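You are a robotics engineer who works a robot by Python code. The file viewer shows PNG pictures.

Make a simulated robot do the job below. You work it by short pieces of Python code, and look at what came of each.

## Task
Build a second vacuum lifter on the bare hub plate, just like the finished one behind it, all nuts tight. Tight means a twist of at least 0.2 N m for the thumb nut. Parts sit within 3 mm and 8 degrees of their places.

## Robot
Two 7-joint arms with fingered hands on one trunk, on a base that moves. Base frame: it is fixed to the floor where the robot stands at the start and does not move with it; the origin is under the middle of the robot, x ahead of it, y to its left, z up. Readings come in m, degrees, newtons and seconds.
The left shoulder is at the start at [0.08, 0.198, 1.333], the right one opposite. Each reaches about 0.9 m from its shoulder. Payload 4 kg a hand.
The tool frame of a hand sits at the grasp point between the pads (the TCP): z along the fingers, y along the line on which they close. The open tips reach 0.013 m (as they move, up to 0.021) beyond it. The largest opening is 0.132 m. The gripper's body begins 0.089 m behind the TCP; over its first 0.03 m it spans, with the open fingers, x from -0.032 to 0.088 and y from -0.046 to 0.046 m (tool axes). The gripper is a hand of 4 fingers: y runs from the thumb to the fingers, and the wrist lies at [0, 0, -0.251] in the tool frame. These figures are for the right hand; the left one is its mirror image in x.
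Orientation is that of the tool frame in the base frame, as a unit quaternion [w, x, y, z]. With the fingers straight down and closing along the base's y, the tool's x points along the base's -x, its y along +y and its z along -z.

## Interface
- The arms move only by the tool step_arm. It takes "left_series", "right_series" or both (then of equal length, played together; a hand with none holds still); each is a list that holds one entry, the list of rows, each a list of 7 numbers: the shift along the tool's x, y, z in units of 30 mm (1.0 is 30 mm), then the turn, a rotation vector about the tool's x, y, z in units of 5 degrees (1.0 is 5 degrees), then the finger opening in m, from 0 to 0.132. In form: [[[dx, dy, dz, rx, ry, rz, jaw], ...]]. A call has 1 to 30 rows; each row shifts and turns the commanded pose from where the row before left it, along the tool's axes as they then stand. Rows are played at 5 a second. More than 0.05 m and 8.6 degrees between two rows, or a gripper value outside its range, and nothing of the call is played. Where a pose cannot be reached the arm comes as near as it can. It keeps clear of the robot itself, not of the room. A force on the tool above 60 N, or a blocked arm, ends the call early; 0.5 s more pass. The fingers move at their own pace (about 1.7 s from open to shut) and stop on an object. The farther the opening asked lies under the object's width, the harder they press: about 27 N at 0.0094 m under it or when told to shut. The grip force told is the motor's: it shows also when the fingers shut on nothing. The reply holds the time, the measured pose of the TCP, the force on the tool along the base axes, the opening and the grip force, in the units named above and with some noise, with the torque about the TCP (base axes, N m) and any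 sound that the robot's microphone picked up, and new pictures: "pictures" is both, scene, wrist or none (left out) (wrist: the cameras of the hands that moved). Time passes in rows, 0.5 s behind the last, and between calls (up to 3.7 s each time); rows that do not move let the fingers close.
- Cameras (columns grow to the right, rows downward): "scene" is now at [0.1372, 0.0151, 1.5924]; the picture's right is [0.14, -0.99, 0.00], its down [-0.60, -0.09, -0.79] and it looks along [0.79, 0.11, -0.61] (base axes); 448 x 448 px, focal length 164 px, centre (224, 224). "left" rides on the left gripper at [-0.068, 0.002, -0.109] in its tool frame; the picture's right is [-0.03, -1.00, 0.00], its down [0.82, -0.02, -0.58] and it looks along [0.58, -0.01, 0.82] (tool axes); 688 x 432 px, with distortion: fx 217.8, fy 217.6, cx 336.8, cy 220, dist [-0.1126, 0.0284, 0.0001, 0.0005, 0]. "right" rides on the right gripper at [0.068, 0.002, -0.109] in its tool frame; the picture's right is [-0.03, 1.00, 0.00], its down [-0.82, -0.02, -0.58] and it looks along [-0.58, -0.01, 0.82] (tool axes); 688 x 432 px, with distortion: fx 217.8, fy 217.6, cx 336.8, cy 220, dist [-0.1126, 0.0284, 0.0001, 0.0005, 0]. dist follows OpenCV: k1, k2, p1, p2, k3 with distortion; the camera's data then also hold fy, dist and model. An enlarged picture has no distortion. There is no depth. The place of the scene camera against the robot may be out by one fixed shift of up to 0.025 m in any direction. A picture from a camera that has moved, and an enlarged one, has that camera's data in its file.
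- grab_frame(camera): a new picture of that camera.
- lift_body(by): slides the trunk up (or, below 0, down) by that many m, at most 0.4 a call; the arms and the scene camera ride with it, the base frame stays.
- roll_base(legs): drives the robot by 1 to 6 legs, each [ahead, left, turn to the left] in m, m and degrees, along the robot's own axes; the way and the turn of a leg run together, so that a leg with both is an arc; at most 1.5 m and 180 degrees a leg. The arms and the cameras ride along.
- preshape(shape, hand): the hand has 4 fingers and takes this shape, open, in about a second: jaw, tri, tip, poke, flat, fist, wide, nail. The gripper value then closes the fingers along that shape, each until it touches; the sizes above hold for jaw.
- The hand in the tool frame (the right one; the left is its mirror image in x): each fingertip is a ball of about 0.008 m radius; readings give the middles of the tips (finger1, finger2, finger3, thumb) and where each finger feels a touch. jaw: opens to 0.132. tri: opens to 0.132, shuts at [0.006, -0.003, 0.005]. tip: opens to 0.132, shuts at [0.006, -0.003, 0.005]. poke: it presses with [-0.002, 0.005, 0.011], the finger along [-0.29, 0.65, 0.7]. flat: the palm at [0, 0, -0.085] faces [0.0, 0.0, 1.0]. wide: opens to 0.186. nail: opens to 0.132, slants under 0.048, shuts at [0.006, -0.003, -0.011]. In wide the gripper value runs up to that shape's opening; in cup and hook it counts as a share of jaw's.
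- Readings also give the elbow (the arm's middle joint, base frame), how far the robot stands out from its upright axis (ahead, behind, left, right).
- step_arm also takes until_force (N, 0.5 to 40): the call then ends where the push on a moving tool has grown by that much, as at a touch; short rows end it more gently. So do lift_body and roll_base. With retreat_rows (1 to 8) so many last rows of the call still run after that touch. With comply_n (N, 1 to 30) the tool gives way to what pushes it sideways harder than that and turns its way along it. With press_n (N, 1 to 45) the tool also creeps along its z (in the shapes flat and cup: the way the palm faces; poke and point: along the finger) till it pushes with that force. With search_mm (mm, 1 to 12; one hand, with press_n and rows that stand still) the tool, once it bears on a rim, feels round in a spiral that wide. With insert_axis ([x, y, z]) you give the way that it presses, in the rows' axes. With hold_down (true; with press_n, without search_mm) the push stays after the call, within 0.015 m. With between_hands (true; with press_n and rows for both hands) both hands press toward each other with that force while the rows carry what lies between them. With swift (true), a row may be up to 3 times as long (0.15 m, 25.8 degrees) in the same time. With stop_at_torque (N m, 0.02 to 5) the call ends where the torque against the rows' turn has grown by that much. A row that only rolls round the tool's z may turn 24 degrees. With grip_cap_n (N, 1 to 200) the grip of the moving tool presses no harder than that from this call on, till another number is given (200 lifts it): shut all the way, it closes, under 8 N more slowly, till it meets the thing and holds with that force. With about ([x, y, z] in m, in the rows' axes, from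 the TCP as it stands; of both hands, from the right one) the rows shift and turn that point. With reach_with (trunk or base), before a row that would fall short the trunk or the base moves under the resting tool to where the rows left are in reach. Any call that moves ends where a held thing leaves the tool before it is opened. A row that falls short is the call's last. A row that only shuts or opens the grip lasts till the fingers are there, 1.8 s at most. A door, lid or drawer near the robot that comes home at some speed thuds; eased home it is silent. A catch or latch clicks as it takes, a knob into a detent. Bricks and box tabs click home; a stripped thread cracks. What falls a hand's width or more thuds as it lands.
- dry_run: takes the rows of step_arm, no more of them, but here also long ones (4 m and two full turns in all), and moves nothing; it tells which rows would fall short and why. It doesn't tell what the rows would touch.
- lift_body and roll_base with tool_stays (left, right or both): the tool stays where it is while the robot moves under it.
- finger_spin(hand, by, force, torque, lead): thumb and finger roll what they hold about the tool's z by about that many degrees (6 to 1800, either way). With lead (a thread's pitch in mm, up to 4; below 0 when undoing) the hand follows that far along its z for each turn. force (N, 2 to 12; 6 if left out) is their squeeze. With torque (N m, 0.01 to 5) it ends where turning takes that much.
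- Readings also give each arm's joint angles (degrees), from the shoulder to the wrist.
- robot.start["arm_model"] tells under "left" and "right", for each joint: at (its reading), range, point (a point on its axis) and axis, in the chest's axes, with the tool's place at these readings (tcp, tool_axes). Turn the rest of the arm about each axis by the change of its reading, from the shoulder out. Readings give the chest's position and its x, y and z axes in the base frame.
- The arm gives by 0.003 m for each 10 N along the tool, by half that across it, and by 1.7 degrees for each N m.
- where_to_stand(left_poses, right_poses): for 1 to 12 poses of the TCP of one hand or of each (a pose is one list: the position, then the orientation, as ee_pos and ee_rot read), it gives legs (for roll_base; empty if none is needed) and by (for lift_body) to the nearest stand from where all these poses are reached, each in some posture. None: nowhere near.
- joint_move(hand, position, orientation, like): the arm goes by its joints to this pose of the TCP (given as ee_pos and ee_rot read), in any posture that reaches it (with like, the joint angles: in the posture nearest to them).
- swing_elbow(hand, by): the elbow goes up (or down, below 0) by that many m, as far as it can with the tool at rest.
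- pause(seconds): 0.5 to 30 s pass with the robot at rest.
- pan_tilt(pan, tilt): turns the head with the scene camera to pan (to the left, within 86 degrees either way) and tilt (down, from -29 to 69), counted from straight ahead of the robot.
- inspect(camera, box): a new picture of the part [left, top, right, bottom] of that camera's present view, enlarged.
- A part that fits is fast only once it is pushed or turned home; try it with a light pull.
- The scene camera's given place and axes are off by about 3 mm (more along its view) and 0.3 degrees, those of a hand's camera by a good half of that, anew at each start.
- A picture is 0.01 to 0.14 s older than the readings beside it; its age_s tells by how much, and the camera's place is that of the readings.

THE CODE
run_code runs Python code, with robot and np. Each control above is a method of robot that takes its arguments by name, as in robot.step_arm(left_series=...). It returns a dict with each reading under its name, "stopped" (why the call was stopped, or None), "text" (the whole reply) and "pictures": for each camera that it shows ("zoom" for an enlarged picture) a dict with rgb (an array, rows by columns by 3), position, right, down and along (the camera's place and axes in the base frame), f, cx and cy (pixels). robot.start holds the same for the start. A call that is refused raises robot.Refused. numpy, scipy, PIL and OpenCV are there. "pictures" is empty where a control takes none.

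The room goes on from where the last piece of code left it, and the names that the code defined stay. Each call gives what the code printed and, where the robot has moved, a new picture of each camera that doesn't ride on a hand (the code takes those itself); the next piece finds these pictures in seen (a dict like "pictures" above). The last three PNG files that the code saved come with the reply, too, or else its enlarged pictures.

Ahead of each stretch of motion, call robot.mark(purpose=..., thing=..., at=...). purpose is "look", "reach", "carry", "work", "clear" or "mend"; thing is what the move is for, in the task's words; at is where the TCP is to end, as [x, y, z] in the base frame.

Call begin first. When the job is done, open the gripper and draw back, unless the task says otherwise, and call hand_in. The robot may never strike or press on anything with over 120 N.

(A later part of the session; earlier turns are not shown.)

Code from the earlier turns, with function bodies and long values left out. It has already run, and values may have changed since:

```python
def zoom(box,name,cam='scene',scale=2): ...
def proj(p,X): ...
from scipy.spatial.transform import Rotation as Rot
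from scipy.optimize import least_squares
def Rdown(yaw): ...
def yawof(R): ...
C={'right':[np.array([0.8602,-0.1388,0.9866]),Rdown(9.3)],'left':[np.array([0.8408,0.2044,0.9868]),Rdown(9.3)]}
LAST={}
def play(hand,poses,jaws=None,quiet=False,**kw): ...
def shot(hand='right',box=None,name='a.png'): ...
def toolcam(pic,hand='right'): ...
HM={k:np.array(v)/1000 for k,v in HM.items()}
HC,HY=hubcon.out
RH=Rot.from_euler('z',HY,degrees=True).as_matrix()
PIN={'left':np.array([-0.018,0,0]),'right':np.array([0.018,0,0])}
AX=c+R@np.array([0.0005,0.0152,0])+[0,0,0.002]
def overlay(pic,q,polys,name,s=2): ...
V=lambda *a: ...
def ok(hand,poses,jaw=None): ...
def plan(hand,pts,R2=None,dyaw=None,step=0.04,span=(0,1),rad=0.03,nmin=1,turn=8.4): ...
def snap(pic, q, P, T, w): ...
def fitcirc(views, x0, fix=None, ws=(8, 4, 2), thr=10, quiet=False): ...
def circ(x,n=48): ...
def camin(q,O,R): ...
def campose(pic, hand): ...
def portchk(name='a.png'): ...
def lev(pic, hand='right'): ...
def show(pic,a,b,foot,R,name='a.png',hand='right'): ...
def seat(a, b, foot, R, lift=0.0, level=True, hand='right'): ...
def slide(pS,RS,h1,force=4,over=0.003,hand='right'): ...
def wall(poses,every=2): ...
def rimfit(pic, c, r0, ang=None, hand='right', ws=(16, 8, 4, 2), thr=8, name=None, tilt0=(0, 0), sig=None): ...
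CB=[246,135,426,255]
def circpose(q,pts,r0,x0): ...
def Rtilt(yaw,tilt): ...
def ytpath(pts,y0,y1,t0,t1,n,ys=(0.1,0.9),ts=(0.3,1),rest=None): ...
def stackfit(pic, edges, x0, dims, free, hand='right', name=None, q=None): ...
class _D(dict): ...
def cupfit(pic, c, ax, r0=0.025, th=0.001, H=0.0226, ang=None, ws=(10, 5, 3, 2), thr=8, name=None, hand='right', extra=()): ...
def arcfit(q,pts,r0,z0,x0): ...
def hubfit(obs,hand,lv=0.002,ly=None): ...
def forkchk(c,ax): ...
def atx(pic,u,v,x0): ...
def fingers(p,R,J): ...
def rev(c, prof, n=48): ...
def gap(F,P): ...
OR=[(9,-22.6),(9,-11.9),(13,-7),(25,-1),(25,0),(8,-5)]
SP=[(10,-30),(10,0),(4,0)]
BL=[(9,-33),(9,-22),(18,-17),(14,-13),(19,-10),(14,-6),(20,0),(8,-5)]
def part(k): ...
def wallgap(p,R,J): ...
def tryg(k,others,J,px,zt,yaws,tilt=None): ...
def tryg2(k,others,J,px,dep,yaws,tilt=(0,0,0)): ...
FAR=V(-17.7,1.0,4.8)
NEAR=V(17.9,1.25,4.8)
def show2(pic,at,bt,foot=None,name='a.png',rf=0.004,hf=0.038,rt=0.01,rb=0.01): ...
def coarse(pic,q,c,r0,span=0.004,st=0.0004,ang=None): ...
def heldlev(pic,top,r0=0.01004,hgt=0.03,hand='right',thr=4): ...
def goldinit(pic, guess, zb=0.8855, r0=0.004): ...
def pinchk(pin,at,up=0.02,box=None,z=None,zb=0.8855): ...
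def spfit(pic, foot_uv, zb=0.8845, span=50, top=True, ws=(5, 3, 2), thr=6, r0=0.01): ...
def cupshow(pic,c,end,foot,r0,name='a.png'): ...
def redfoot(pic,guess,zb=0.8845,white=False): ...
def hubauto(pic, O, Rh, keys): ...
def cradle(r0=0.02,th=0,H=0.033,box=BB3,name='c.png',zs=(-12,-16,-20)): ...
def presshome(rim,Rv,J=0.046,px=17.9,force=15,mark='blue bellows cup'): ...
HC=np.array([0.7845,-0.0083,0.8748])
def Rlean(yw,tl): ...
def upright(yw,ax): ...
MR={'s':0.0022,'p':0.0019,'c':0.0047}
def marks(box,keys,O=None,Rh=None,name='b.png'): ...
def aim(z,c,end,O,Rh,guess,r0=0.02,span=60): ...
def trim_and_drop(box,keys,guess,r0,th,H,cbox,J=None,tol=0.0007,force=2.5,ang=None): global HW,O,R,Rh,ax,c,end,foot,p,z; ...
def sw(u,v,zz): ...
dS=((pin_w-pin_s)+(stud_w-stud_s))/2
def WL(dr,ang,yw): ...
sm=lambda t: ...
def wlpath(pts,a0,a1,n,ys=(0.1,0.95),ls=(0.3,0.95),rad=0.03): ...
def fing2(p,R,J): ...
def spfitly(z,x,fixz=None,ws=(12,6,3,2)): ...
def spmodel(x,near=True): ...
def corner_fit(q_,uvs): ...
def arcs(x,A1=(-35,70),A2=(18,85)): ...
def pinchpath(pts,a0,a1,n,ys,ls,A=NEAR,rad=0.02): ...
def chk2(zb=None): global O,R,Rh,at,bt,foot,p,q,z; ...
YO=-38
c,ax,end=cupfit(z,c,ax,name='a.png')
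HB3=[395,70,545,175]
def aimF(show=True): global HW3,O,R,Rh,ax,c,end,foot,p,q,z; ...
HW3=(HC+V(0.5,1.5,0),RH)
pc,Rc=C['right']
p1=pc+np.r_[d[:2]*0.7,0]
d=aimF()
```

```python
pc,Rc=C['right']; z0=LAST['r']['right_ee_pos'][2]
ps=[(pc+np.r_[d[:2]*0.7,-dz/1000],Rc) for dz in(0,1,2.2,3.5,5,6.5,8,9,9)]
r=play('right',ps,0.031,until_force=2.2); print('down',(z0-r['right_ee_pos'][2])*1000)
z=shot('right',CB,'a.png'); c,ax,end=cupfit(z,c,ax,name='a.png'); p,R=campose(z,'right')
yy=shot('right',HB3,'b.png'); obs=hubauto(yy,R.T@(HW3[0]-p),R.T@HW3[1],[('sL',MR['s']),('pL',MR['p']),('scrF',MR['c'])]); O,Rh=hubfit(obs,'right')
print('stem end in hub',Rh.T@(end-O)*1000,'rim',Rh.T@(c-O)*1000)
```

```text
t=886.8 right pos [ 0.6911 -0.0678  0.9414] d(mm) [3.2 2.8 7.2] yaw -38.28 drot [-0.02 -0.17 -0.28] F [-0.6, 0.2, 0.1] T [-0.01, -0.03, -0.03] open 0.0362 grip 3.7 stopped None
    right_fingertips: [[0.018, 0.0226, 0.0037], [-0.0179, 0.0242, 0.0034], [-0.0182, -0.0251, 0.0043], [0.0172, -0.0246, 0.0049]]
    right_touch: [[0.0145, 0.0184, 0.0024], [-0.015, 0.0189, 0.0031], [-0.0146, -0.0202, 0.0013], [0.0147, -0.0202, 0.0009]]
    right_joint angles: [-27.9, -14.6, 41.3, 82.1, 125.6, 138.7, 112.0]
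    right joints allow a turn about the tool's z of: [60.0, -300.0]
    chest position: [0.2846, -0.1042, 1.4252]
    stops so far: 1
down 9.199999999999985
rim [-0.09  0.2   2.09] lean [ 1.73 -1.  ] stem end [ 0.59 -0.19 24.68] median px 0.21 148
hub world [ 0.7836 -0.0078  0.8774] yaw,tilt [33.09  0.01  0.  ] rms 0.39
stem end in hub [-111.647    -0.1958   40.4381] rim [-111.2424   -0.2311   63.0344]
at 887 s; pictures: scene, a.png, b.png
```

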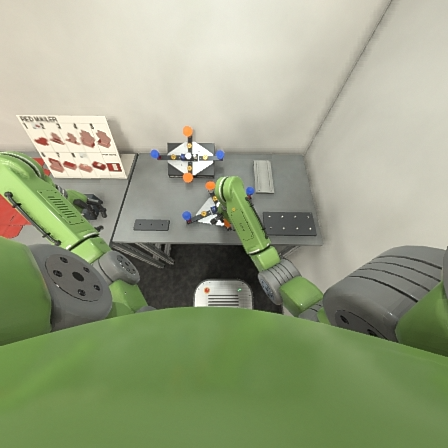

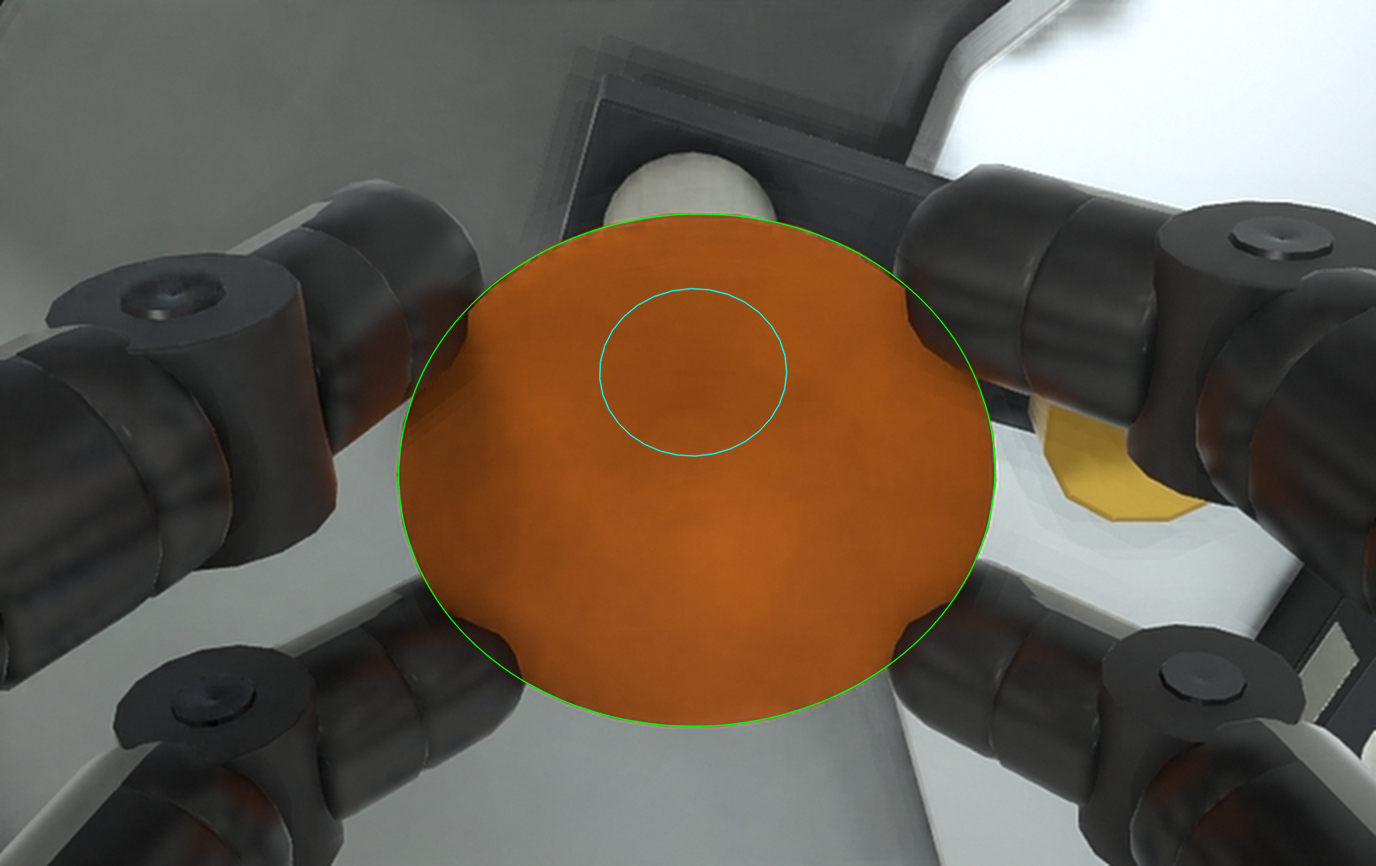

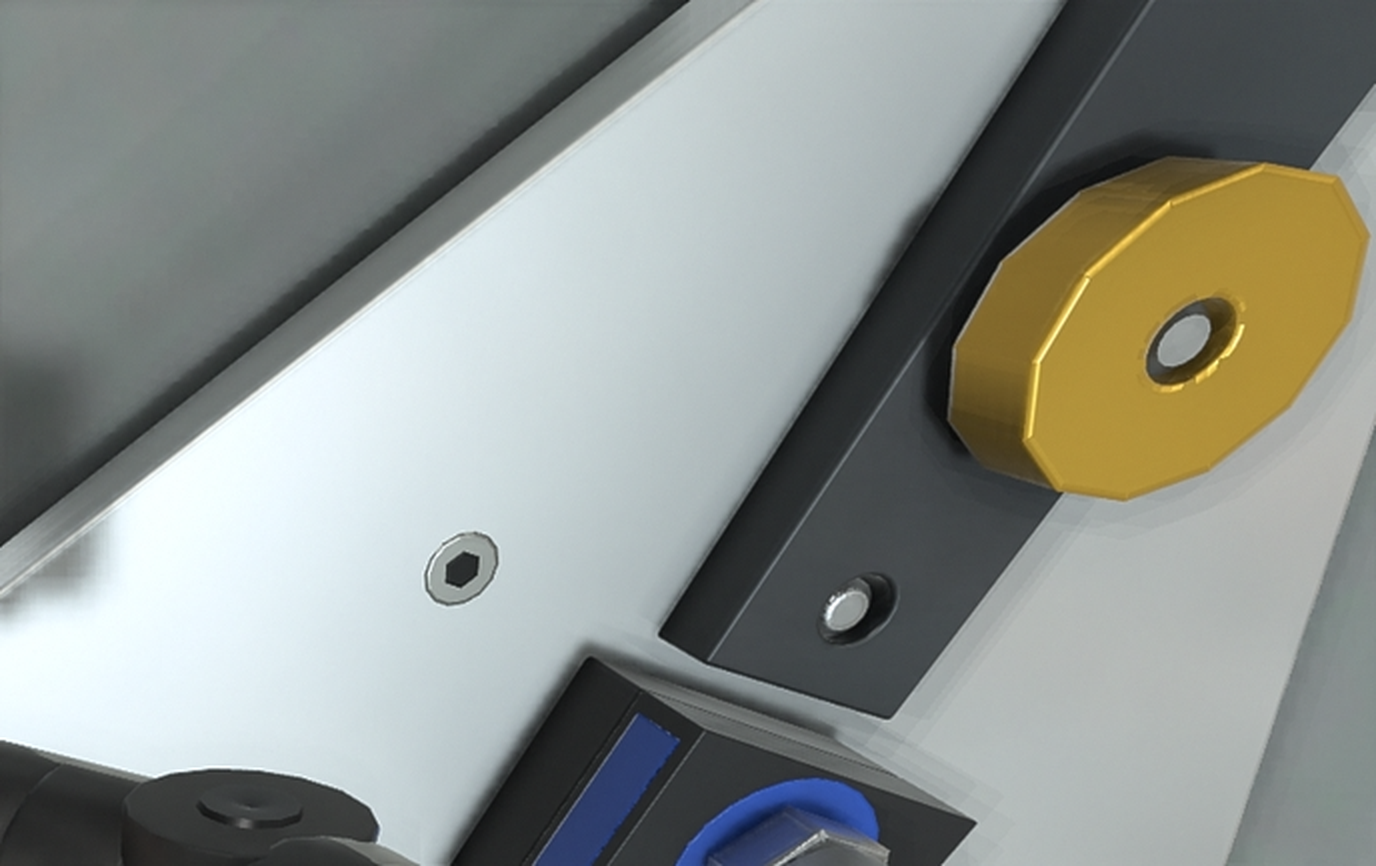

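```python
pc,Rc=C['right']; rim=pc+Rc@c; Rv=Rdown(YO); pt=rim-Rv@V(0,1.1,13.3)
robot.mark(purpose='work',thing='orange flat cup: press it home on its pin',at=[float(x) for x in pt+V(3,2.5,7)])
r=play('right',[(pc,Rc)],0.052,grip_cap_n=12)
if r['right_opening']>0.048 and 'right_touch' not in r['text']:
    ps=[(pc+(pt-pc)*0.3,Rc),(pt+[0,0,0.001],Rv),(pt+[0,0,0.005],Rv),(pt+[0,0,0.006],Rv),(pt+[0,0,0.006],Rv),(pt+[0,0,0.005],Rv),(pt+[0,0,0.004],Rv)]
    r=play('right',ps,[0.052,0.052,0.052,0.03,0.0,0.0,0.0])
    z=shot('right',CB,'a.png')
    print(pt)
```

```text
t=888.1 right pos [ 0.6912 -0.0678  0.9413] d(mm) [3.3 2.8 7.1] yaw -38.28 drot [-0.06 -0.27 -0.28] F [-0.2, -0.6, -0.5] T [-0.01, 0.0, -0.04] open 0.0522 grip 0.0 stopped None
    right_mean force: [0.04, -0.19, 0.11]
    right_fingertips: [[0.0182, 0.0326, 0.0049], [-0.0176, 0.033, 0.0045], [-0.0183, -0.0324, 0.0052], [0.0171, -0.0336, 0.005]]
    right_joint angles: [-27.9, -14.6, 41.2, 82.2, 125.7, 138.7, 112.0]
    right joints allow a turn about the tool's z of: [60.0, -300.0]
    chest position: [0.2848, -0.1042, 1.4252]
    stops so far: 1
t=891.2 right pos [ 0.6905 -0.0673  0.9562] d(mm) [3.1 4.1 6.8] yaw -38.28 drot [-0.26 -0.4  -0.28] F [-0.7, 0.5, -0.9] T [0.0, -0.01, -0.01] open 0.0 grip 12.0 stopped None
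    right_fingertips: [[0.0179, 0.0074, 0.0048], [-0.0181, 0.0066, 0.0047], [-0.0184, -0.0048, 0.005], [0.0187, -0.0038, 0.0052]]
    right_joint angles: [-27.5, -15.4, 44.6, 81.6, 123.1, 143.1, 108.6]
    right joints allow a turn about the tool's z of: [70.0, -300.0]
    chest position: [0.2848, -0.1041, 1.4252]
    stops so far: 1
[ 0.6874 -0.0714  0.9454]
at 891 s; pictures: scene, a.png
```

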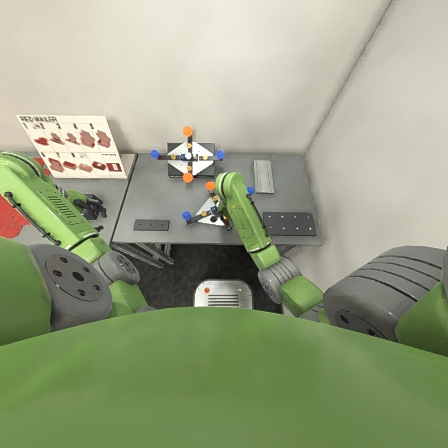

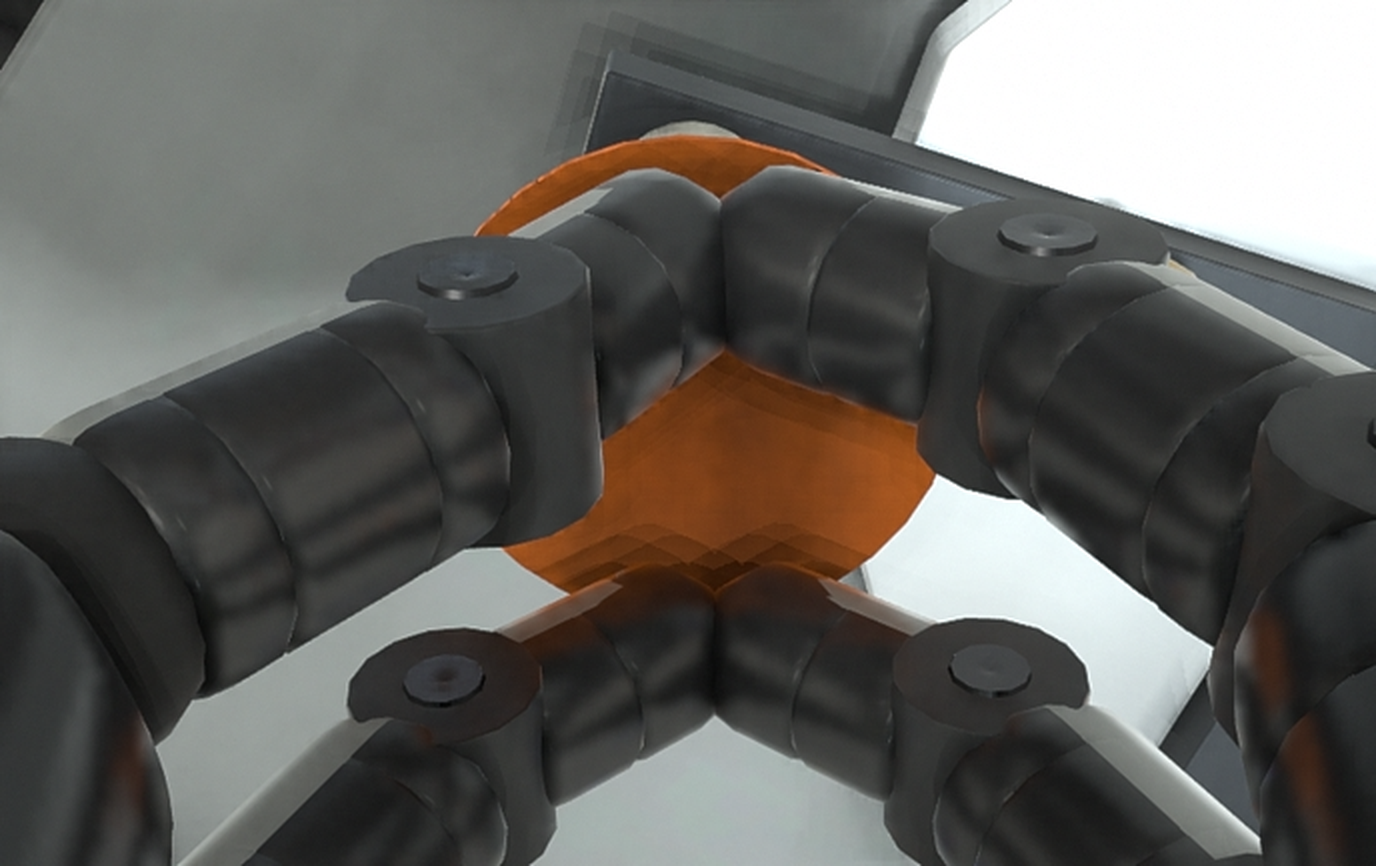

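```python
ps=[(pt-[0,0,dz/1000],Rv) for dz in (-2,0,2,4,5.5,7,8.5,10,11.5,13,13)]
r=play('right',ps,0.0,until_force=15)
if r['stopped']: C['right']=[np.r_[pt[:2],r['right_ee_pos'][2]-0.004],Rv]
```

```text
t=893.4 right pos [ 0.692  -0.0683  0.9507] d(mm) [ 4.6  3.1 18.3] yaw -38.17 drot [-0.04 -0.47 -0.17] F [0.2, -0.4, 2.1] T [0.01, 0.01, -0.03] open 0.0 grip 12.1 stopped stopped in row 8 (right hand): the force on the tool changed by as much as was asked; the commanded pose now lies on the row's line, as far along as the tool got
    right_fingertips: [[0.0179, 0.0074, 0.0048], [-0.0181, 0.0066, 0.0047], [-0.0184, -0.0048, 0.005], [0.0187, -0.0038, 0.0052]]
    right_joint angles: [-27.3, -14.9, 43.1, 81.9, 124.3, 141.8, 109.4]
    right joints allow a turn about the tool's z of: [70.0, -300.0]
    chest position: [0.2848, -0.104, 1.4251]
    heard: snap
    stops so far: 1
    stopped in row 8 (right hand): the force on the tool changed by as much as was asked; the commanded pose now lies on the row's line, as far along as the tool got
at 893 s; pictures: scene
```

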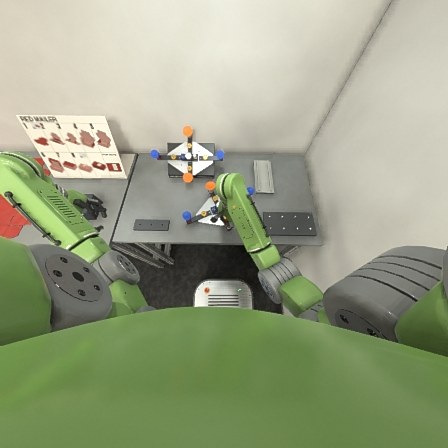

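```python
pc,Rc=C['right']; pe=np.array([0.635,-0.27,1.06])
robot.mark(purpose='clear',thing='finished vacuum lifter',at=[float(x) for x in pe])
ps=plan('right',[pc+[0,0,0.06],pe],Rdown(-10),span=(0.2,1))
print(len(ps),ok('right',ps))
r=play('right',ps,[0.0,0.0]+[0.06]*(len(ps)-2))
s1=zoom([175,170,265,245],'a.png','scene'); s2=zoom([143,115,233,195],'b.png','scene')
y=shot('right',None,'c.png')
```

```text
9 True
t=895.6 right pos [ 0.636  -0.2684  1.0666] d(mm) [1.  1.6 6.6] yaw -10.10 drot [-0.04 -0.46 -0.1 ] F [0.7, -0.2, 0.3] T [0.03, 0.02, -0.02] open 0.0598 grip 0.0 stopped None
    right_fingertips: [[0.0176, 0.0383, 0.0051], [-0.0182, 0.0369, 0.0057], [-0.0177, -0.0381, 0.0045], [0.0175, -0.0376, 0.0053]]
    right_joint angles: [4.6, -61.6, 85.3, 93.2, 111.1, 158.0, 36.0]
    right joints allow a turn about the tool's z of: [140.0, -210.0]
    chest position: [0.284, -0.1057, 1.4307]
    stops so far: 1
at 896 s; pictures: scene, a.png, b.png, c.png
```

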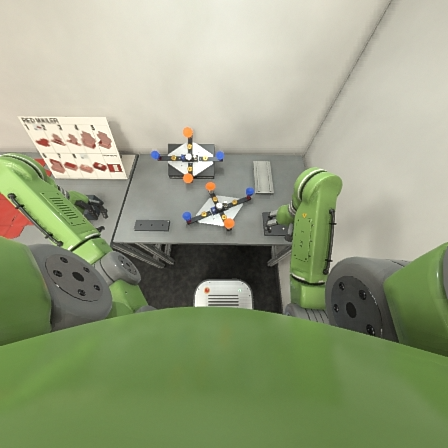

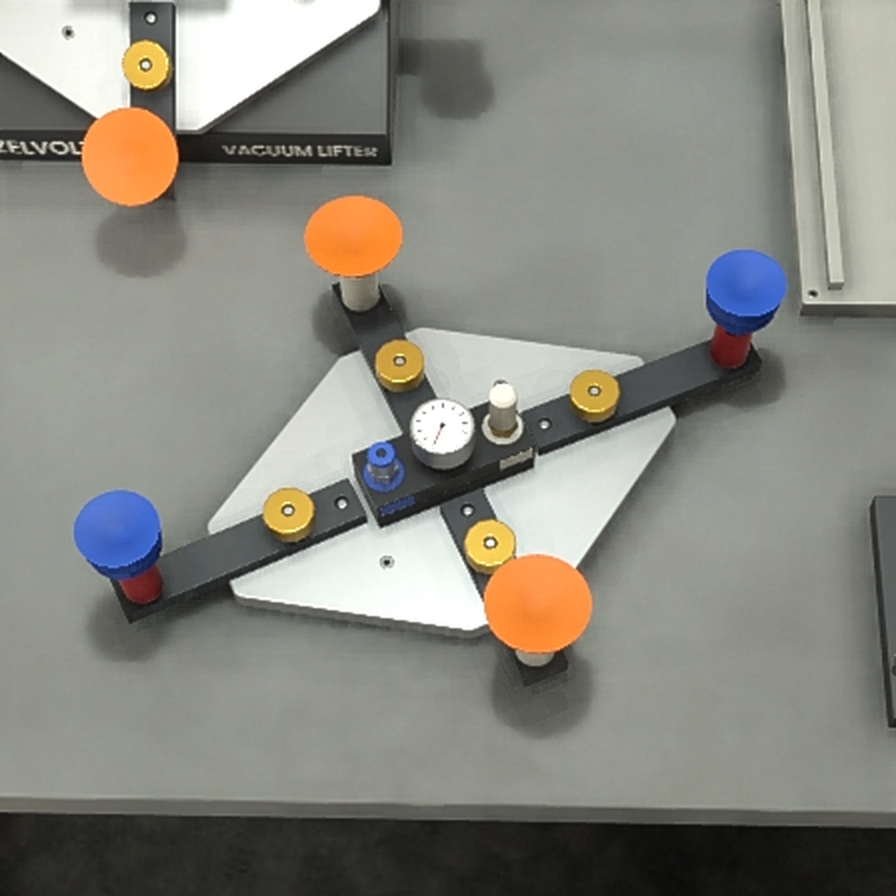

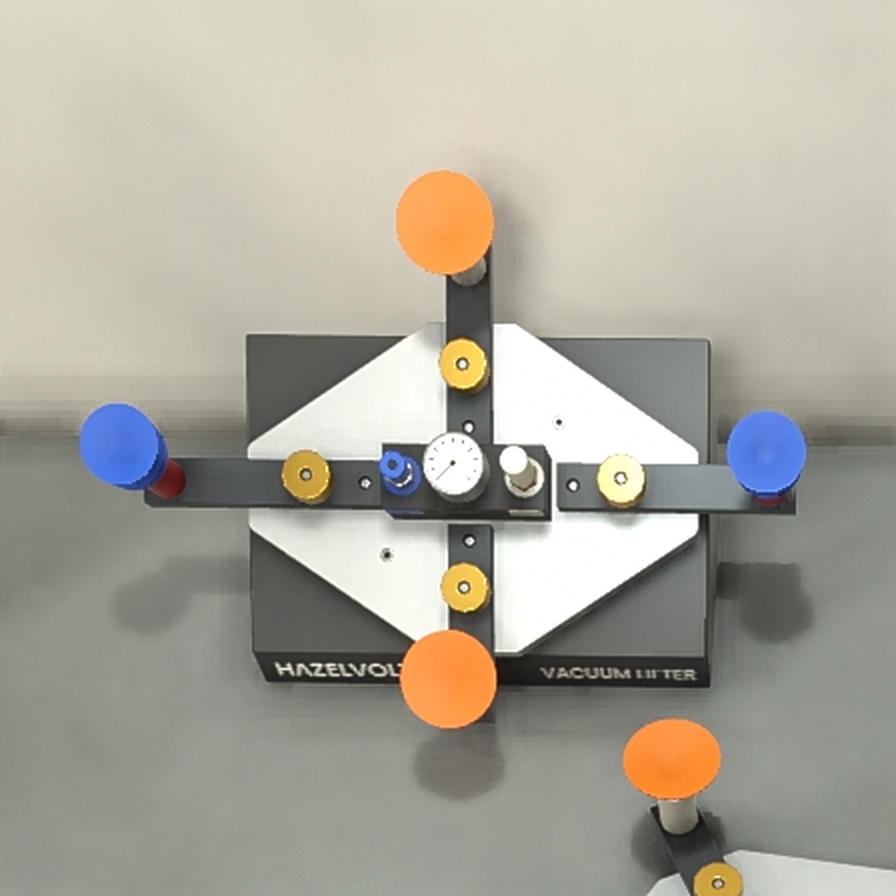

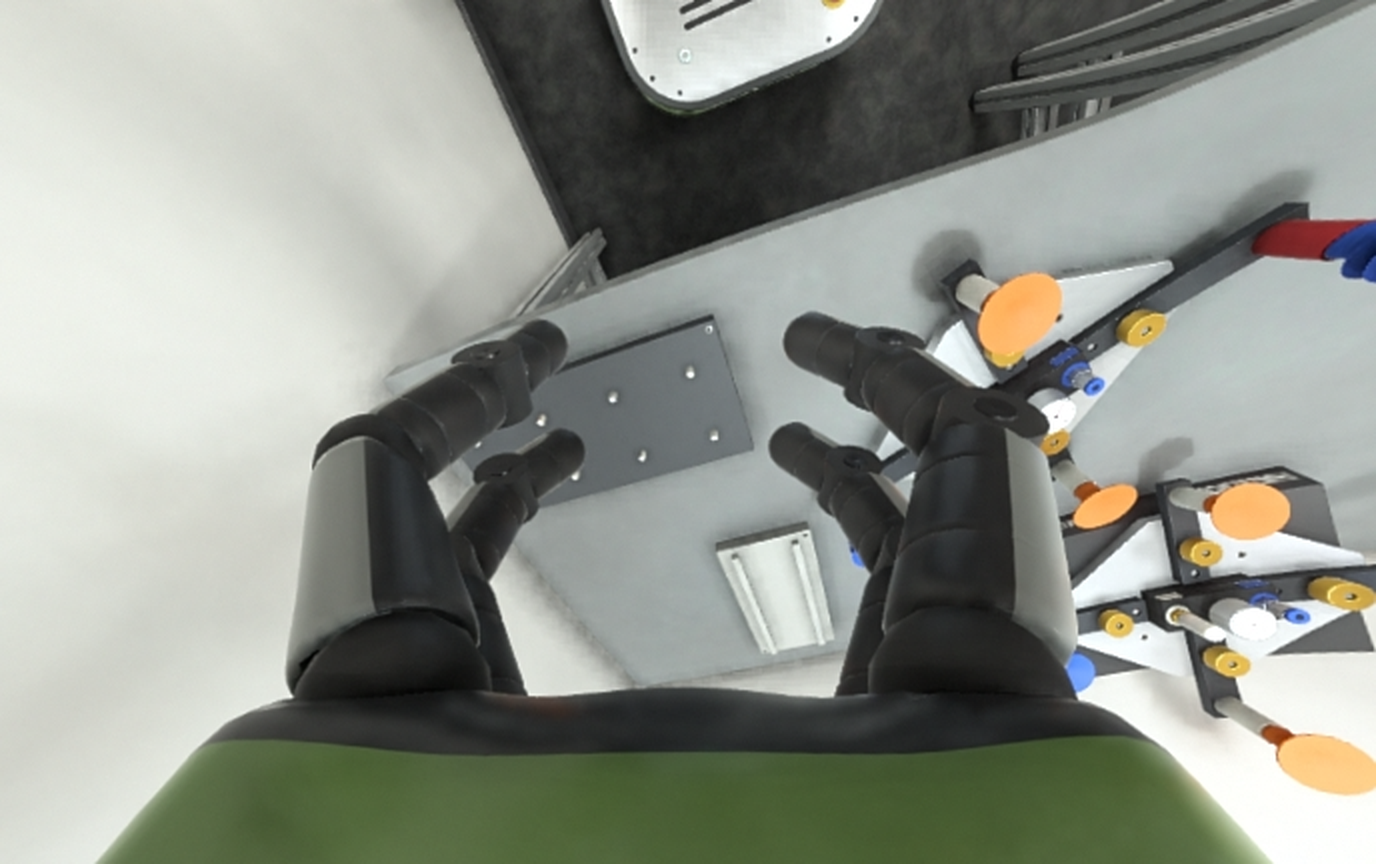

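```python
sA=zoom([180,175,258,238],'a.png','scene')
def scfit(pic,obs,x0):
    Rm=lambda x:Rot.from_rotvec([x[4],x[5],0]).as_matrix()@Rot.from_euler('z',x[3]).as_matrix()
    f=lambda x:np.concatenate([proj(pic,x[:3]+Rm(x)@np.array(X))[0]-uv for X,uv in obs]+[(x[4:6]-x0[4:6])/x0[6]])
    s_=least_squares(f,x0[:6],x_scale=[.001]*3+[.01]*3); return s_.x[:3],Rm(s_.x),np.sqrt(np.mean(s_.fun**2))
def spot(pic,uv,rad=2.6):
    im=pic['rgb'].astype(float); w=np.clip(im[...,2]-90,0,None); yy_,xx_=np.mgrid[:im.shape[0],:im.shape[1]]; uv=np.array(uv,float)
    for i in range(6):
        m=w*(np.hypot(xx_-uv[0],yy_-uv[1])<rad); uv=np.array([(m*xx_).sum(),(m*yy_).sum()])/m.sum()
    return uv
def disc(pic,uv,col):
    from scipy.ndimage import label
    im=pic['rgb'].astype(float); sc=(im[...,0]-im[...,2]) if col=='o' else (im[...,2]-im[...,0]); return sc
# first guess from the stud positions, then refine on the bright stud and pin tops
O0=HC-dS; ks=['sL','sR','sB','sF','pL','pR','pF']
obs=[(HM[k],spot(sA,proj(sA,O0+RH@np.array(HM[k]))[0],3.5)) for k in ks]
obs=[(X,spot(sA,uv,2.6)) for X,uv in obs]
O,Rh,e=scfit(sA,obs,np.r_[O0,np.radians(HY),0,0,0.002]); print(O,e)
qh=camin(sA,O,Rh); L=[([HM[k]],(255,0,0)) for k in ks]
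for nm,g_,r0,an in(('B',(113,0,62.6),0.025,None),('F',(-113,0,62.6),0.025,None),('L',(0,164,73),0.02,range(-100,60,3)),('R',(0,-164,73),0.02,range(-100,70,3))):
    x=fitcirc([(sA,qh,None if an is None else list(an))],np.r_[V(*g_),r0],fix={2:1e-7},ws=(6,3,2),thr=6,quiet=True); print(nm,(x*1000).round(2)); L.append((circ(x),(0,255,0)))
overlay(sA,qh,L,'a.png')
```

```text
[0.7863 0.0001 0.8965] 0.18154173282439892
B [112.59   0.46  62.6   25.  ]
F [-113.15    1.15   62.6    25.03]
L [ -2.88 165.23  73.    19.68]
R [  -1.03 -164.95   73.     19.77]
at 896 s; pictures: a.png
```

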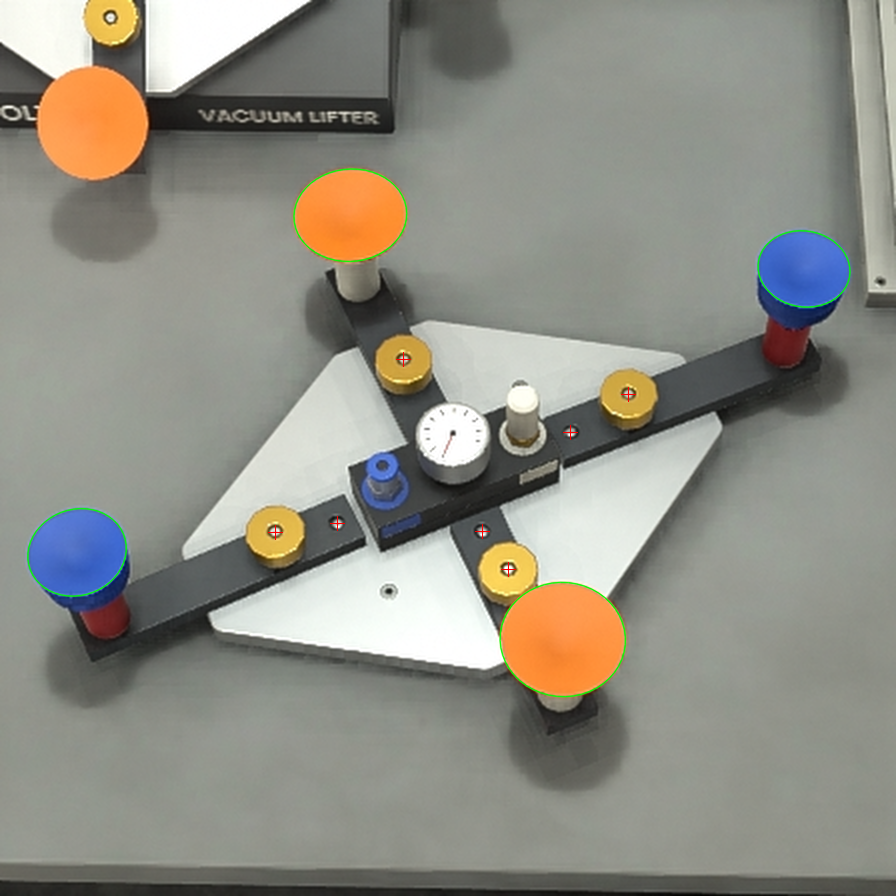

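```python
sL_=zoom([180,204,212,230],'a.png','scene'); qL=camin(sL_,O,Rh)
def edge(pic,qq,P0,P1,n=40,ws=(5,3,2),thr=3):
    # a straight edge that runs along hub y at height z: gives its x at both ends
    x=np.array([P0[0],P1[0]]); t=np.linspace(0,1,n)
    M=lambda x:np.stack([x[0]+(x[1]-x[0])*t,P0[1]+(P1[1]-P0[1])*t,np.full(n,P0[2])],1)
    for w in ws:
        e=snap(pic,qq,M(x),np.tile([0,1.,0],(n,1)),w); s_=least_squares(lambda x:((proj(qq,M(x))-e[0])*e[1]).sum(1)[e[2]>thr],x,x_scale=.001,loss='cauchy',f_scale=0.7); x=s_.x
    return x,M(x)
L=[]
for nm,a_,b_ in(('back top edge',V(11.3,100,10),V(10,150,10)),('front bottom edge',V(-12.7,100,0),V(-14.5,172,0))):
    x,M=edge(sL_,qL,a_,b_); print(nm,(x*1000).round(2),'angle',np.degrees((x[1]-x[0])/(b_[1]-a_[1])).round(2),'x at 165',((x[0]+(x[1]-x[0])*(0.165-a_[1])/(b_[1]-a_[1]))*1000).round(2)); L.append((M[[0,-1]],(0,255,0)))
an=list(range(150,250,3)); x=fitcirc([(sL_,qL,an)],np.r_[V(-2.5,165,10),0.01],fix={2:1e-7,3:1e-7},ws=(6,3,2),thr=3,quiet=True); print('spacer foot',(x*1000).round(2)); L.append((circ(x),(0,255,255)))
L+=[([HM[k]],(255,0,0)) for k in('sL','pL','kLF','kLB')]
overlay(sL_,qL,L,'a.png')
yl=shot('left',None,'b.png')
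```

```text
back top edge [10.02  8.71] angle -1.51 x at 165 8.31
front bottom edge [-13.49 -15.6 ] angle -1.68 x at 165 -15.39
spacer foot [ -3.11 164.97  10.    10.  ]
at 896 s; pictures: a.png, b.png
```

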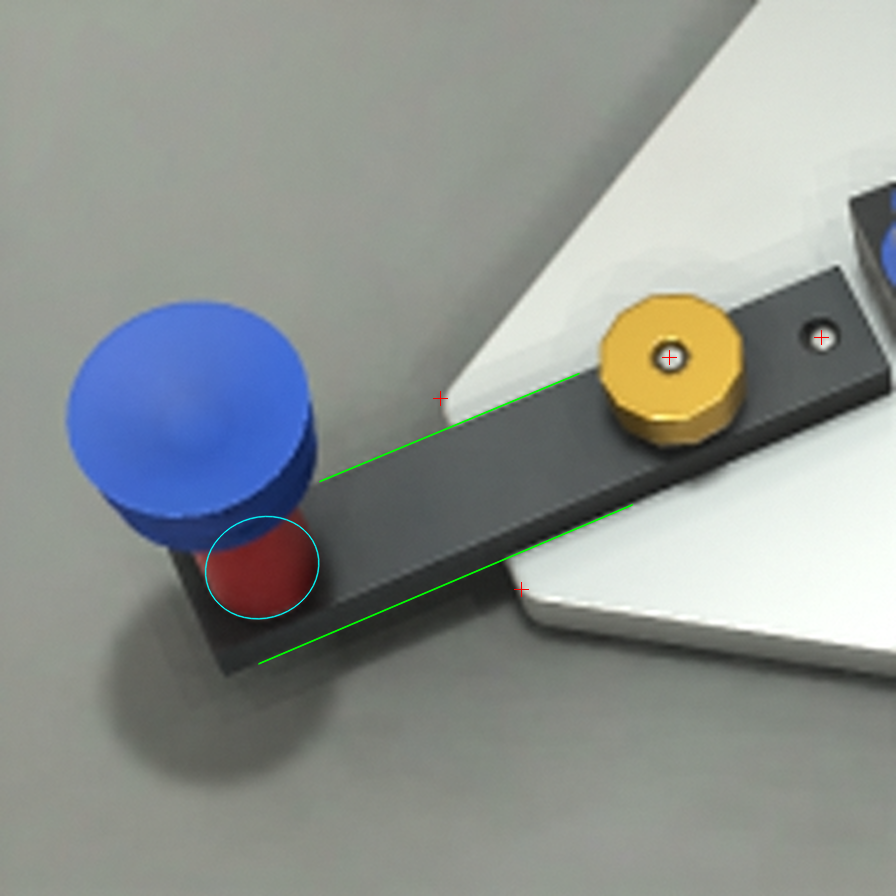

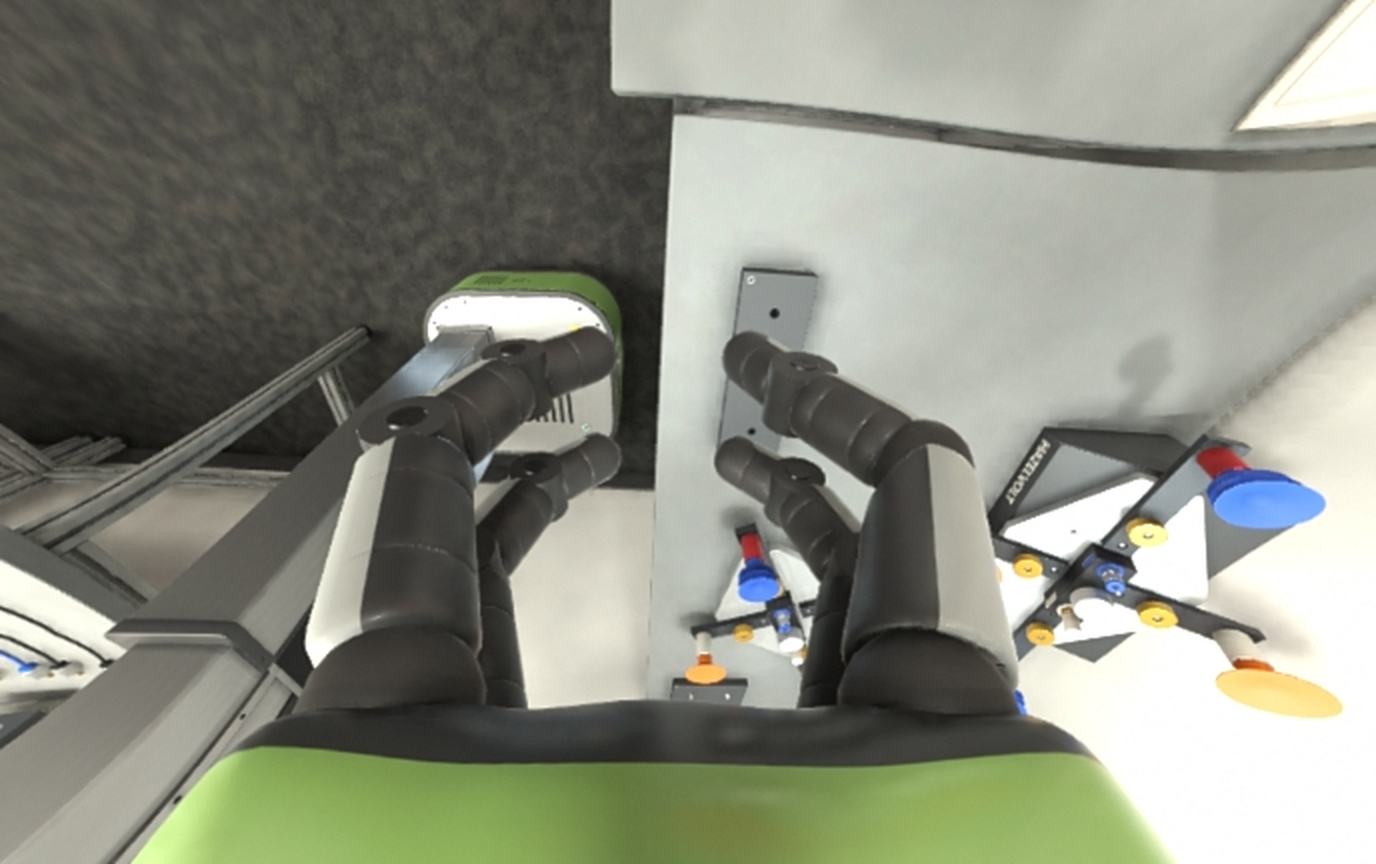

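```python
p,R=campose(yy,'right'); obs=hubauto(yy,R.T@(HW3[0]-p),R.T@HW3[1],[('sL',MR['s']),('pL',MR['p']),('scrF',MR['c'])]); Oy,Ry=hubfit(obs,'right')
qy=camin(toolcam(yy),Oy,Ry); L=[]
x=fitcirc([(yy,qy,None)],np.r_[V(0,57,10),0.0036],fix={2:1e-7},ws=(5,3,2),thr=2,quiet=True); print('hole rim',(x*1000).round(2)); L.append((circ(x),(0,255,0)))
x=fitcirc([(yy,qy,None)],np.r_[V(0,57,8.1),0.0019],fix={2:1e-7},ws=(3,2),thr=4,quiet=True); print('pin top',(x*1000).round(2)); L.append((circ(x),(255,0,0)))
for nm,a_,b_ in(('back top edge',V(12,50,10),V(11.5,68,10)),('front bottom edge',V(-12,50,0),V(-13,105,0)),('front top edge',V(-12,50,10),V(-13,100,10))):
    x,M=edge(yy,qy,a_,b_,ws=(8,4,2),thr=2); print(nm,(x*1000).round(2),'angle',np.degrees((x[1]-x[0])/(b_[1]-a_[1])).round(2)); L.append((M[[0,-1]],(0,255,255)))
overlay(yy,qy,L,'a.png')
sR_=zoom([222,186,254,212],'b.png','scene'); qR=camin(sR_,O,Rh); L=[]
for nm,a_,b_ in(('R back top edge',V(11.5,-100,10),V(11,-150,10)),('R front bottom edge',V(-12.5,-50,0),V(-13,-172,0))):
    x,M=edge(sR_,qR,a_,b_); print(nm,(x*1000).round(2),'angle',np.degrees((x[1]-x[0])/(b_[1]-a_[1])).round(2)); L.append((M[[0,-1]],(0,255,0)))
L+=[([HM[k]],(255,0,0)) for k in('sR','pR','kRF','kRB')]
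overlay(sR_,qR,L,'b.png')
```

```text
hub world [ 0.7836 -0.0078  0.8774] yaw,tilt [33.09  0.01  0.  ] rms 0.39
hole rim [-0.14 57.51 10.    3.26]
pin top [ 0.1  57.1   8.1   2.04]
back top edge [11.43 10.8 ] angle -1.98
front bottom edge [-11.54 -13.45] angle -1.99
front top edge [-11.83 -13.58] angle -2.0
R back top edge [10.45 10.16] angle 0.33
R front bottom edge [-12.64 -13.83] angle 0.56
at 896 s; pictures: a.png, b.png
```

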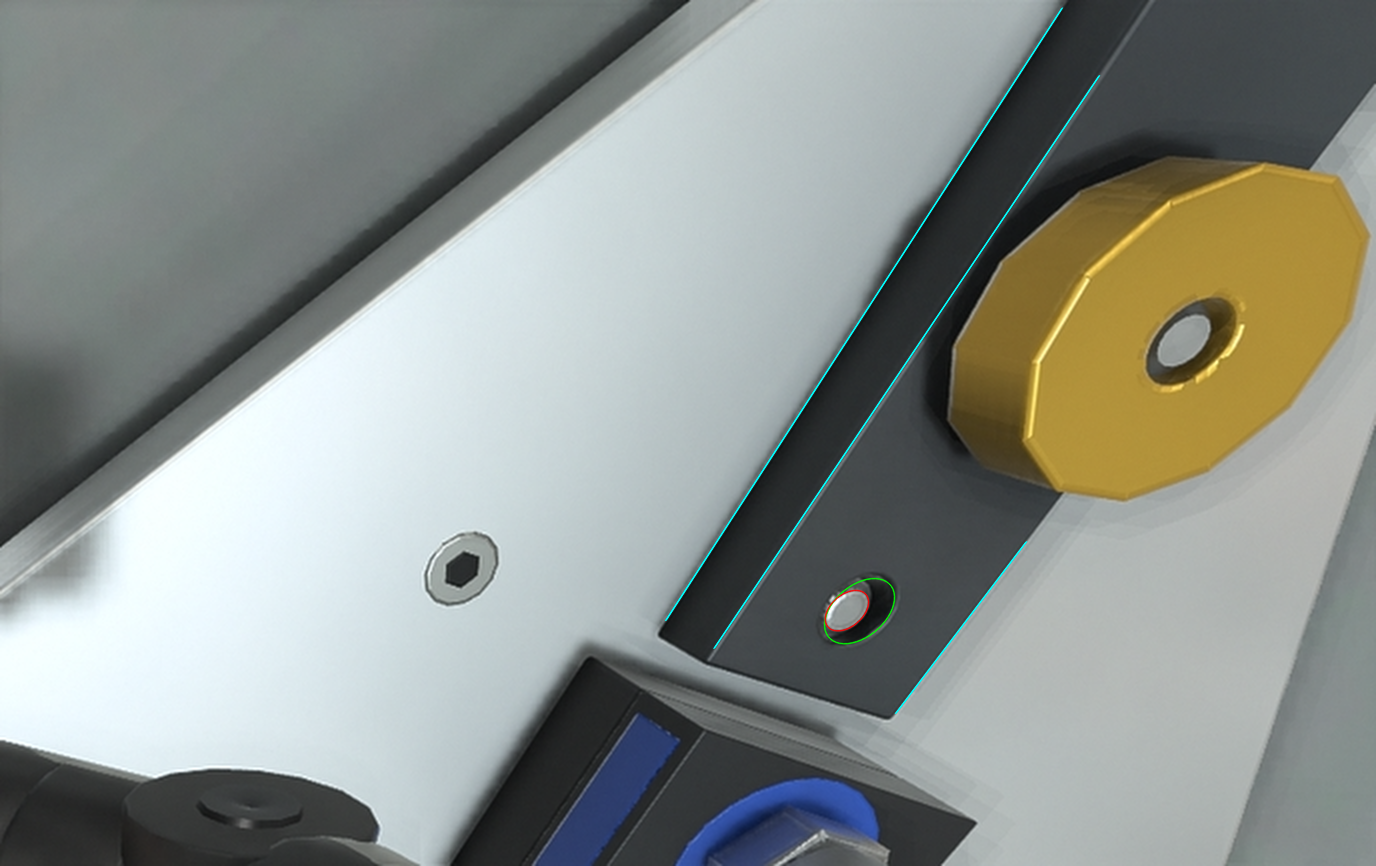

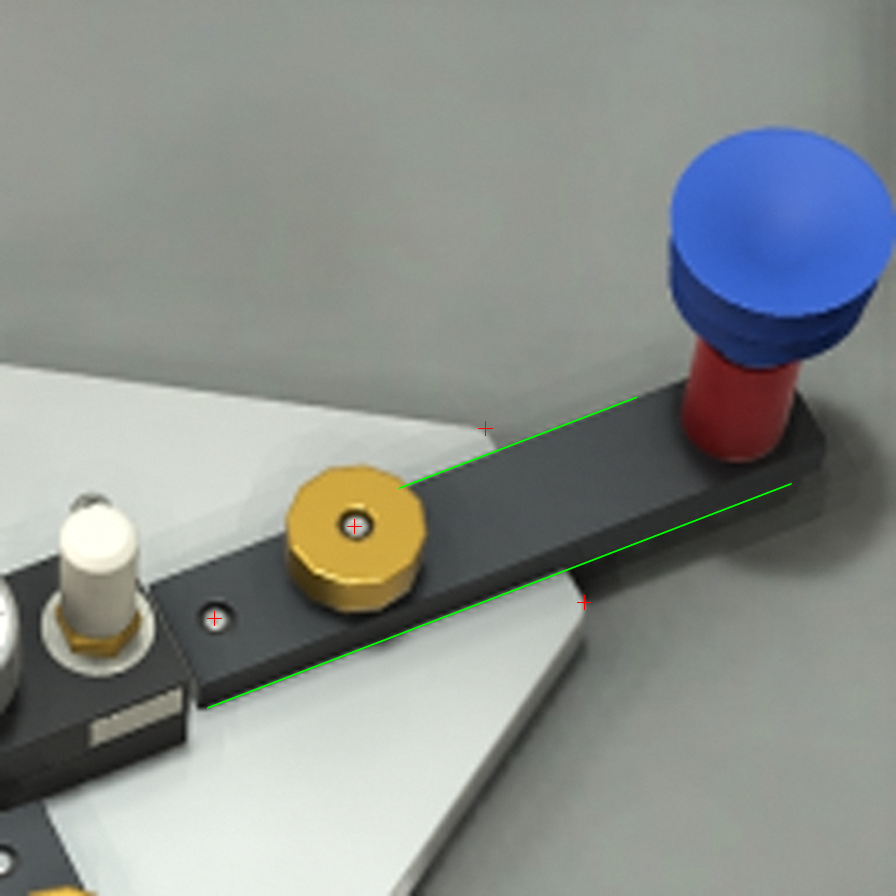

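```python
print(PIN, AX, BL)
HCn=np.array([0.7845,-0.0075,0.8748]); Wh=lambda x,y,z_:HCn+RH@V(x,y,z_)
PARTS={'cup':rev(Wh(-3,165,73),BL),'spacer':rev(Wh(-3,165,40),SP),'fit':rev(Wh(0,33.3,48),[(7,-26),(7,0),(0,0)]),'gauge':rev(Wh(0,0,52),[(16,-20),(16,0),(0,0)]),
 'man':np.array([Wh(x,y,22) for x in np.arange(-17,17.1,2) for y in np.arange(-44,44.1,2)]),'bar':np.array([Wh(x,y,10) for x in np.arange(-12,12.1,2) for y in np.arange(47,178,2)]),
 'cupF':rev(Wh(-113,0,62.6),OR),'cupB':rev(Wh(113,0,62.6),OR)}
for A,nm in((NEAR,'near'),(FAR,'far')):
  for yw in range(-120,160,15):
    R_=Rdown(yw); p_=Wh(0,85,19.5)-R_@A; F,B=fing2(p_,R_,0.036); F0,_=fing2(p_,R_,0.0); sgn=np.sign(A[0]); F0=F0[(R_.T@(F0[:,:3]-p_).T)[0]*sgn<0]
    g_={k:min(gap(F,v),gap(F0,v),gap(B,v)) for k,v in PARTS.items() if k!='bar'}; k=min(g_,key=g_.get); print(nm,yw,k,g_[k],end=' | ')
  print()
```

```text
{'left': array([-0.018,  0.   ,  0.   ]), 'right': array([0.018, 0.   , 0.   ])} [0.7409 0.0657 0.8855] [(9, -33), (9, -22), (18, -17), (14, -13), (19, -10), (14, -6), (20, 0), (8, -5)]
near -120 man -5.5 | near -105 fit -9.7 | near -90 fit -9.0 | near -75 man -6.8 | near -60 man -3.3 | near -45 man -4.3 | near -30 man -7.0 | near -15 fit -9.6 | near 0 fit -9.3 | near 15 fit -1.5 | near 30 fit -9.5 | near 45 fit -5.3 | near 60 cup -4.7 | near 75 cup -8.5 | near 90 cup -2.4 | near 105 cup 7.5 | near 120 cup 18.8 | near 135 cup 16.7 | near 150 cup 5.2 | 
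far -120 cup -6.5 | far -105 cup -9.7 | far -90 cup -2.3 | far -75 cup 8.2 | far -60 cup 20.2 | far -45 cup 15.9 | far -30 cup 5.3 | far -15 cup -4.9 | far 0 cup -8.5 | far 15 cup -2.2 | far 30 fit -9.5 | far 45 fit -4.8 | far 60 man -6.4 | far 75 fit -9.4 | far 90 fit -9.4 | far 105 man -7.1 | far 120 man -3.3 | far 135 man -5.8 | far 150 man -6.7 |
at 896 s; pictures: none, as the robot has not moved
```

```python
def room(yw,J,y_=85,x_=0,z_=19.5,closed=False):
    R_=Rdown(yw); p_=Wh(x_,y_,z_)-R_@NEAR; F,B=fing2(p_,R_,J)
    if closed: F0,_=fing2(p_,R_,0.0); F=np.vstack([F[(R_.T@(F[:,:3]-p_).T)[0]>0],F0[(R_.T@(F0[:,:3]-p_).T)[0]<0]])
    g_={k:min(gap(F,v),gap(B,v)) for k,v in PARTS.items() if k!='bar'}; k=min(g_,key=g_.get); return k,g_[k]
for yw in range(92,164,6): print(yw,room(yw,0.035),room(yw,0.022,closed=True))
for x_ in (-3,0,5,8): print('nudge',x_,room(123.35,0.035,129,x_,25))
YG=104; Rg=Rdown(YG); off=V(1.5,2.5,6.0); pN=Wh(0,85,19.5)-Rg@NEAR; ph=pN+[0,0,0.020]-off
pc,Rc=C['right']
ps=plan('right',[np.r_[ph[:2]+[-0.01,-0.03],1.03],ph+[0,0,0.03],ph],Rg,dyaw=YG-yawof(Rc),span=(0,0.8))
print(len(ps),ok('right',ps+[(ph-[0,0,0.02],Rg),(Wh(0,85,19.5)-Rdown(150)@NEAR-off,Rdown(150))]))
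ALLP=np.vstack([v for k,v in PARTS.items()])
print([min(gap(a_,ALLP) for a_ in fing2(p_+off,R_,0.035)) for p_,R_ in ps])
```

```text
92 ('cup', -0.9) ('cup', 0.9)
98 ('cup', 4.1) ('cup', 3.4)
104 ('cup', 9.5) ('cup', 6.9)
110 ('cup', 15.3) ('cup', 11.1)
116 ('cup', 20.9) ('cup', 15.6)
122 ('cup', 26.6) ('cup', 20.5)
128 ('cup', 29.2) ('cup', 22.7)
134 ('cup', 23.3) ('cup', 17.6)
140 ('cup', 17.5) ('cup', 12.7)
146 ('cup', 11.5) ('cup', 8.0)
152 ('cup', 5.6) ('cup', 3.9)
158 ('cup', 0.0) ('cup', 0.6)
nudge -3 ('spacer', 6.6)
nudge 0 ('spacer', 3.6)
nudge 5 ('spacer', -1.1)
nudge 8 ('spacer', -3.6)
19 True
[180.8, 166.3, 145.7, 128.0, 114.2, 105.2, 101.4, 99.4, 96.6, 94.2, 94.1, 97.7, 91.7, 70.0, 46.1, 23.1, 10.9, 8.1, 9.1]
at 896 s; pictures: scene
```

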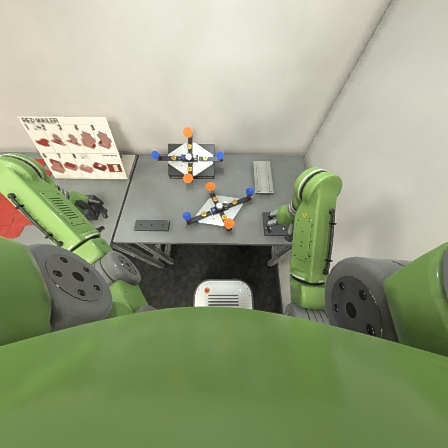

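```python
YG=106; Rg=Rdown(YG); pN=Wh(0,85,19.5)-Rg@NEAR; ph=pN+[0,0,0.018]-off
pc,Rc=C['right']
ps=plan('right',[np.r_[ph[:2]+[-0.01,-0.03],1.02],ph+[0,0,0.055],ph+[0,0,0.012]],Rg,dyaw=YG-yawof(Rc),span=(0,0.8))+[(ph+[0,0,0.003],Rg),(ph,Rg)]
gm=min(min(gap(a_,ALLP) for a_ in fing2(p_+off,R_,0.035)) for p_,R_ in ps); print(len(ps),gm)
if gm>8 and ok('right',ps):
    robot.mark(purpose='mend',thing='left thumb nut: loosen it to straighten the left arm',at=[float(x) for x in pN])
    r=play('right',ps,0.035)
    y=shot('right',None,'b.png'); z=shot('right',[266,70,426,220],'a.png')
```

```text
22 8.9
t=900.3 right pos [0.7344 0.0814 0.9155] d(mm) [1.9 2.8 4.4] yaw 105.85 drot [-0.44 -0.39 -0.15] F [0.4, 0.1, 0.1] T [0.01, 0.0, -0.01] open 0.0336 grip 0.0 stopped None
    right_fingertips: [[0.0182, 0.0253, 0.0052], [-0.0182, 0.0248, 0.0054], [-0.0183, -0.0251, 0.0055], [0.0189, -0.025, 0.0058]]
    right_joint angles: [-38.2, 12.9, 41.2, 37.1, 143.3, 111.2, -4.5]
    right joints allow a turn about the tool's z of: [180.0, -170.0]
    chest position: [0.2856, -0.1037, 1.429]
    stops so far: 1
at 900 s; pictures: scene, b.png, a.png
```

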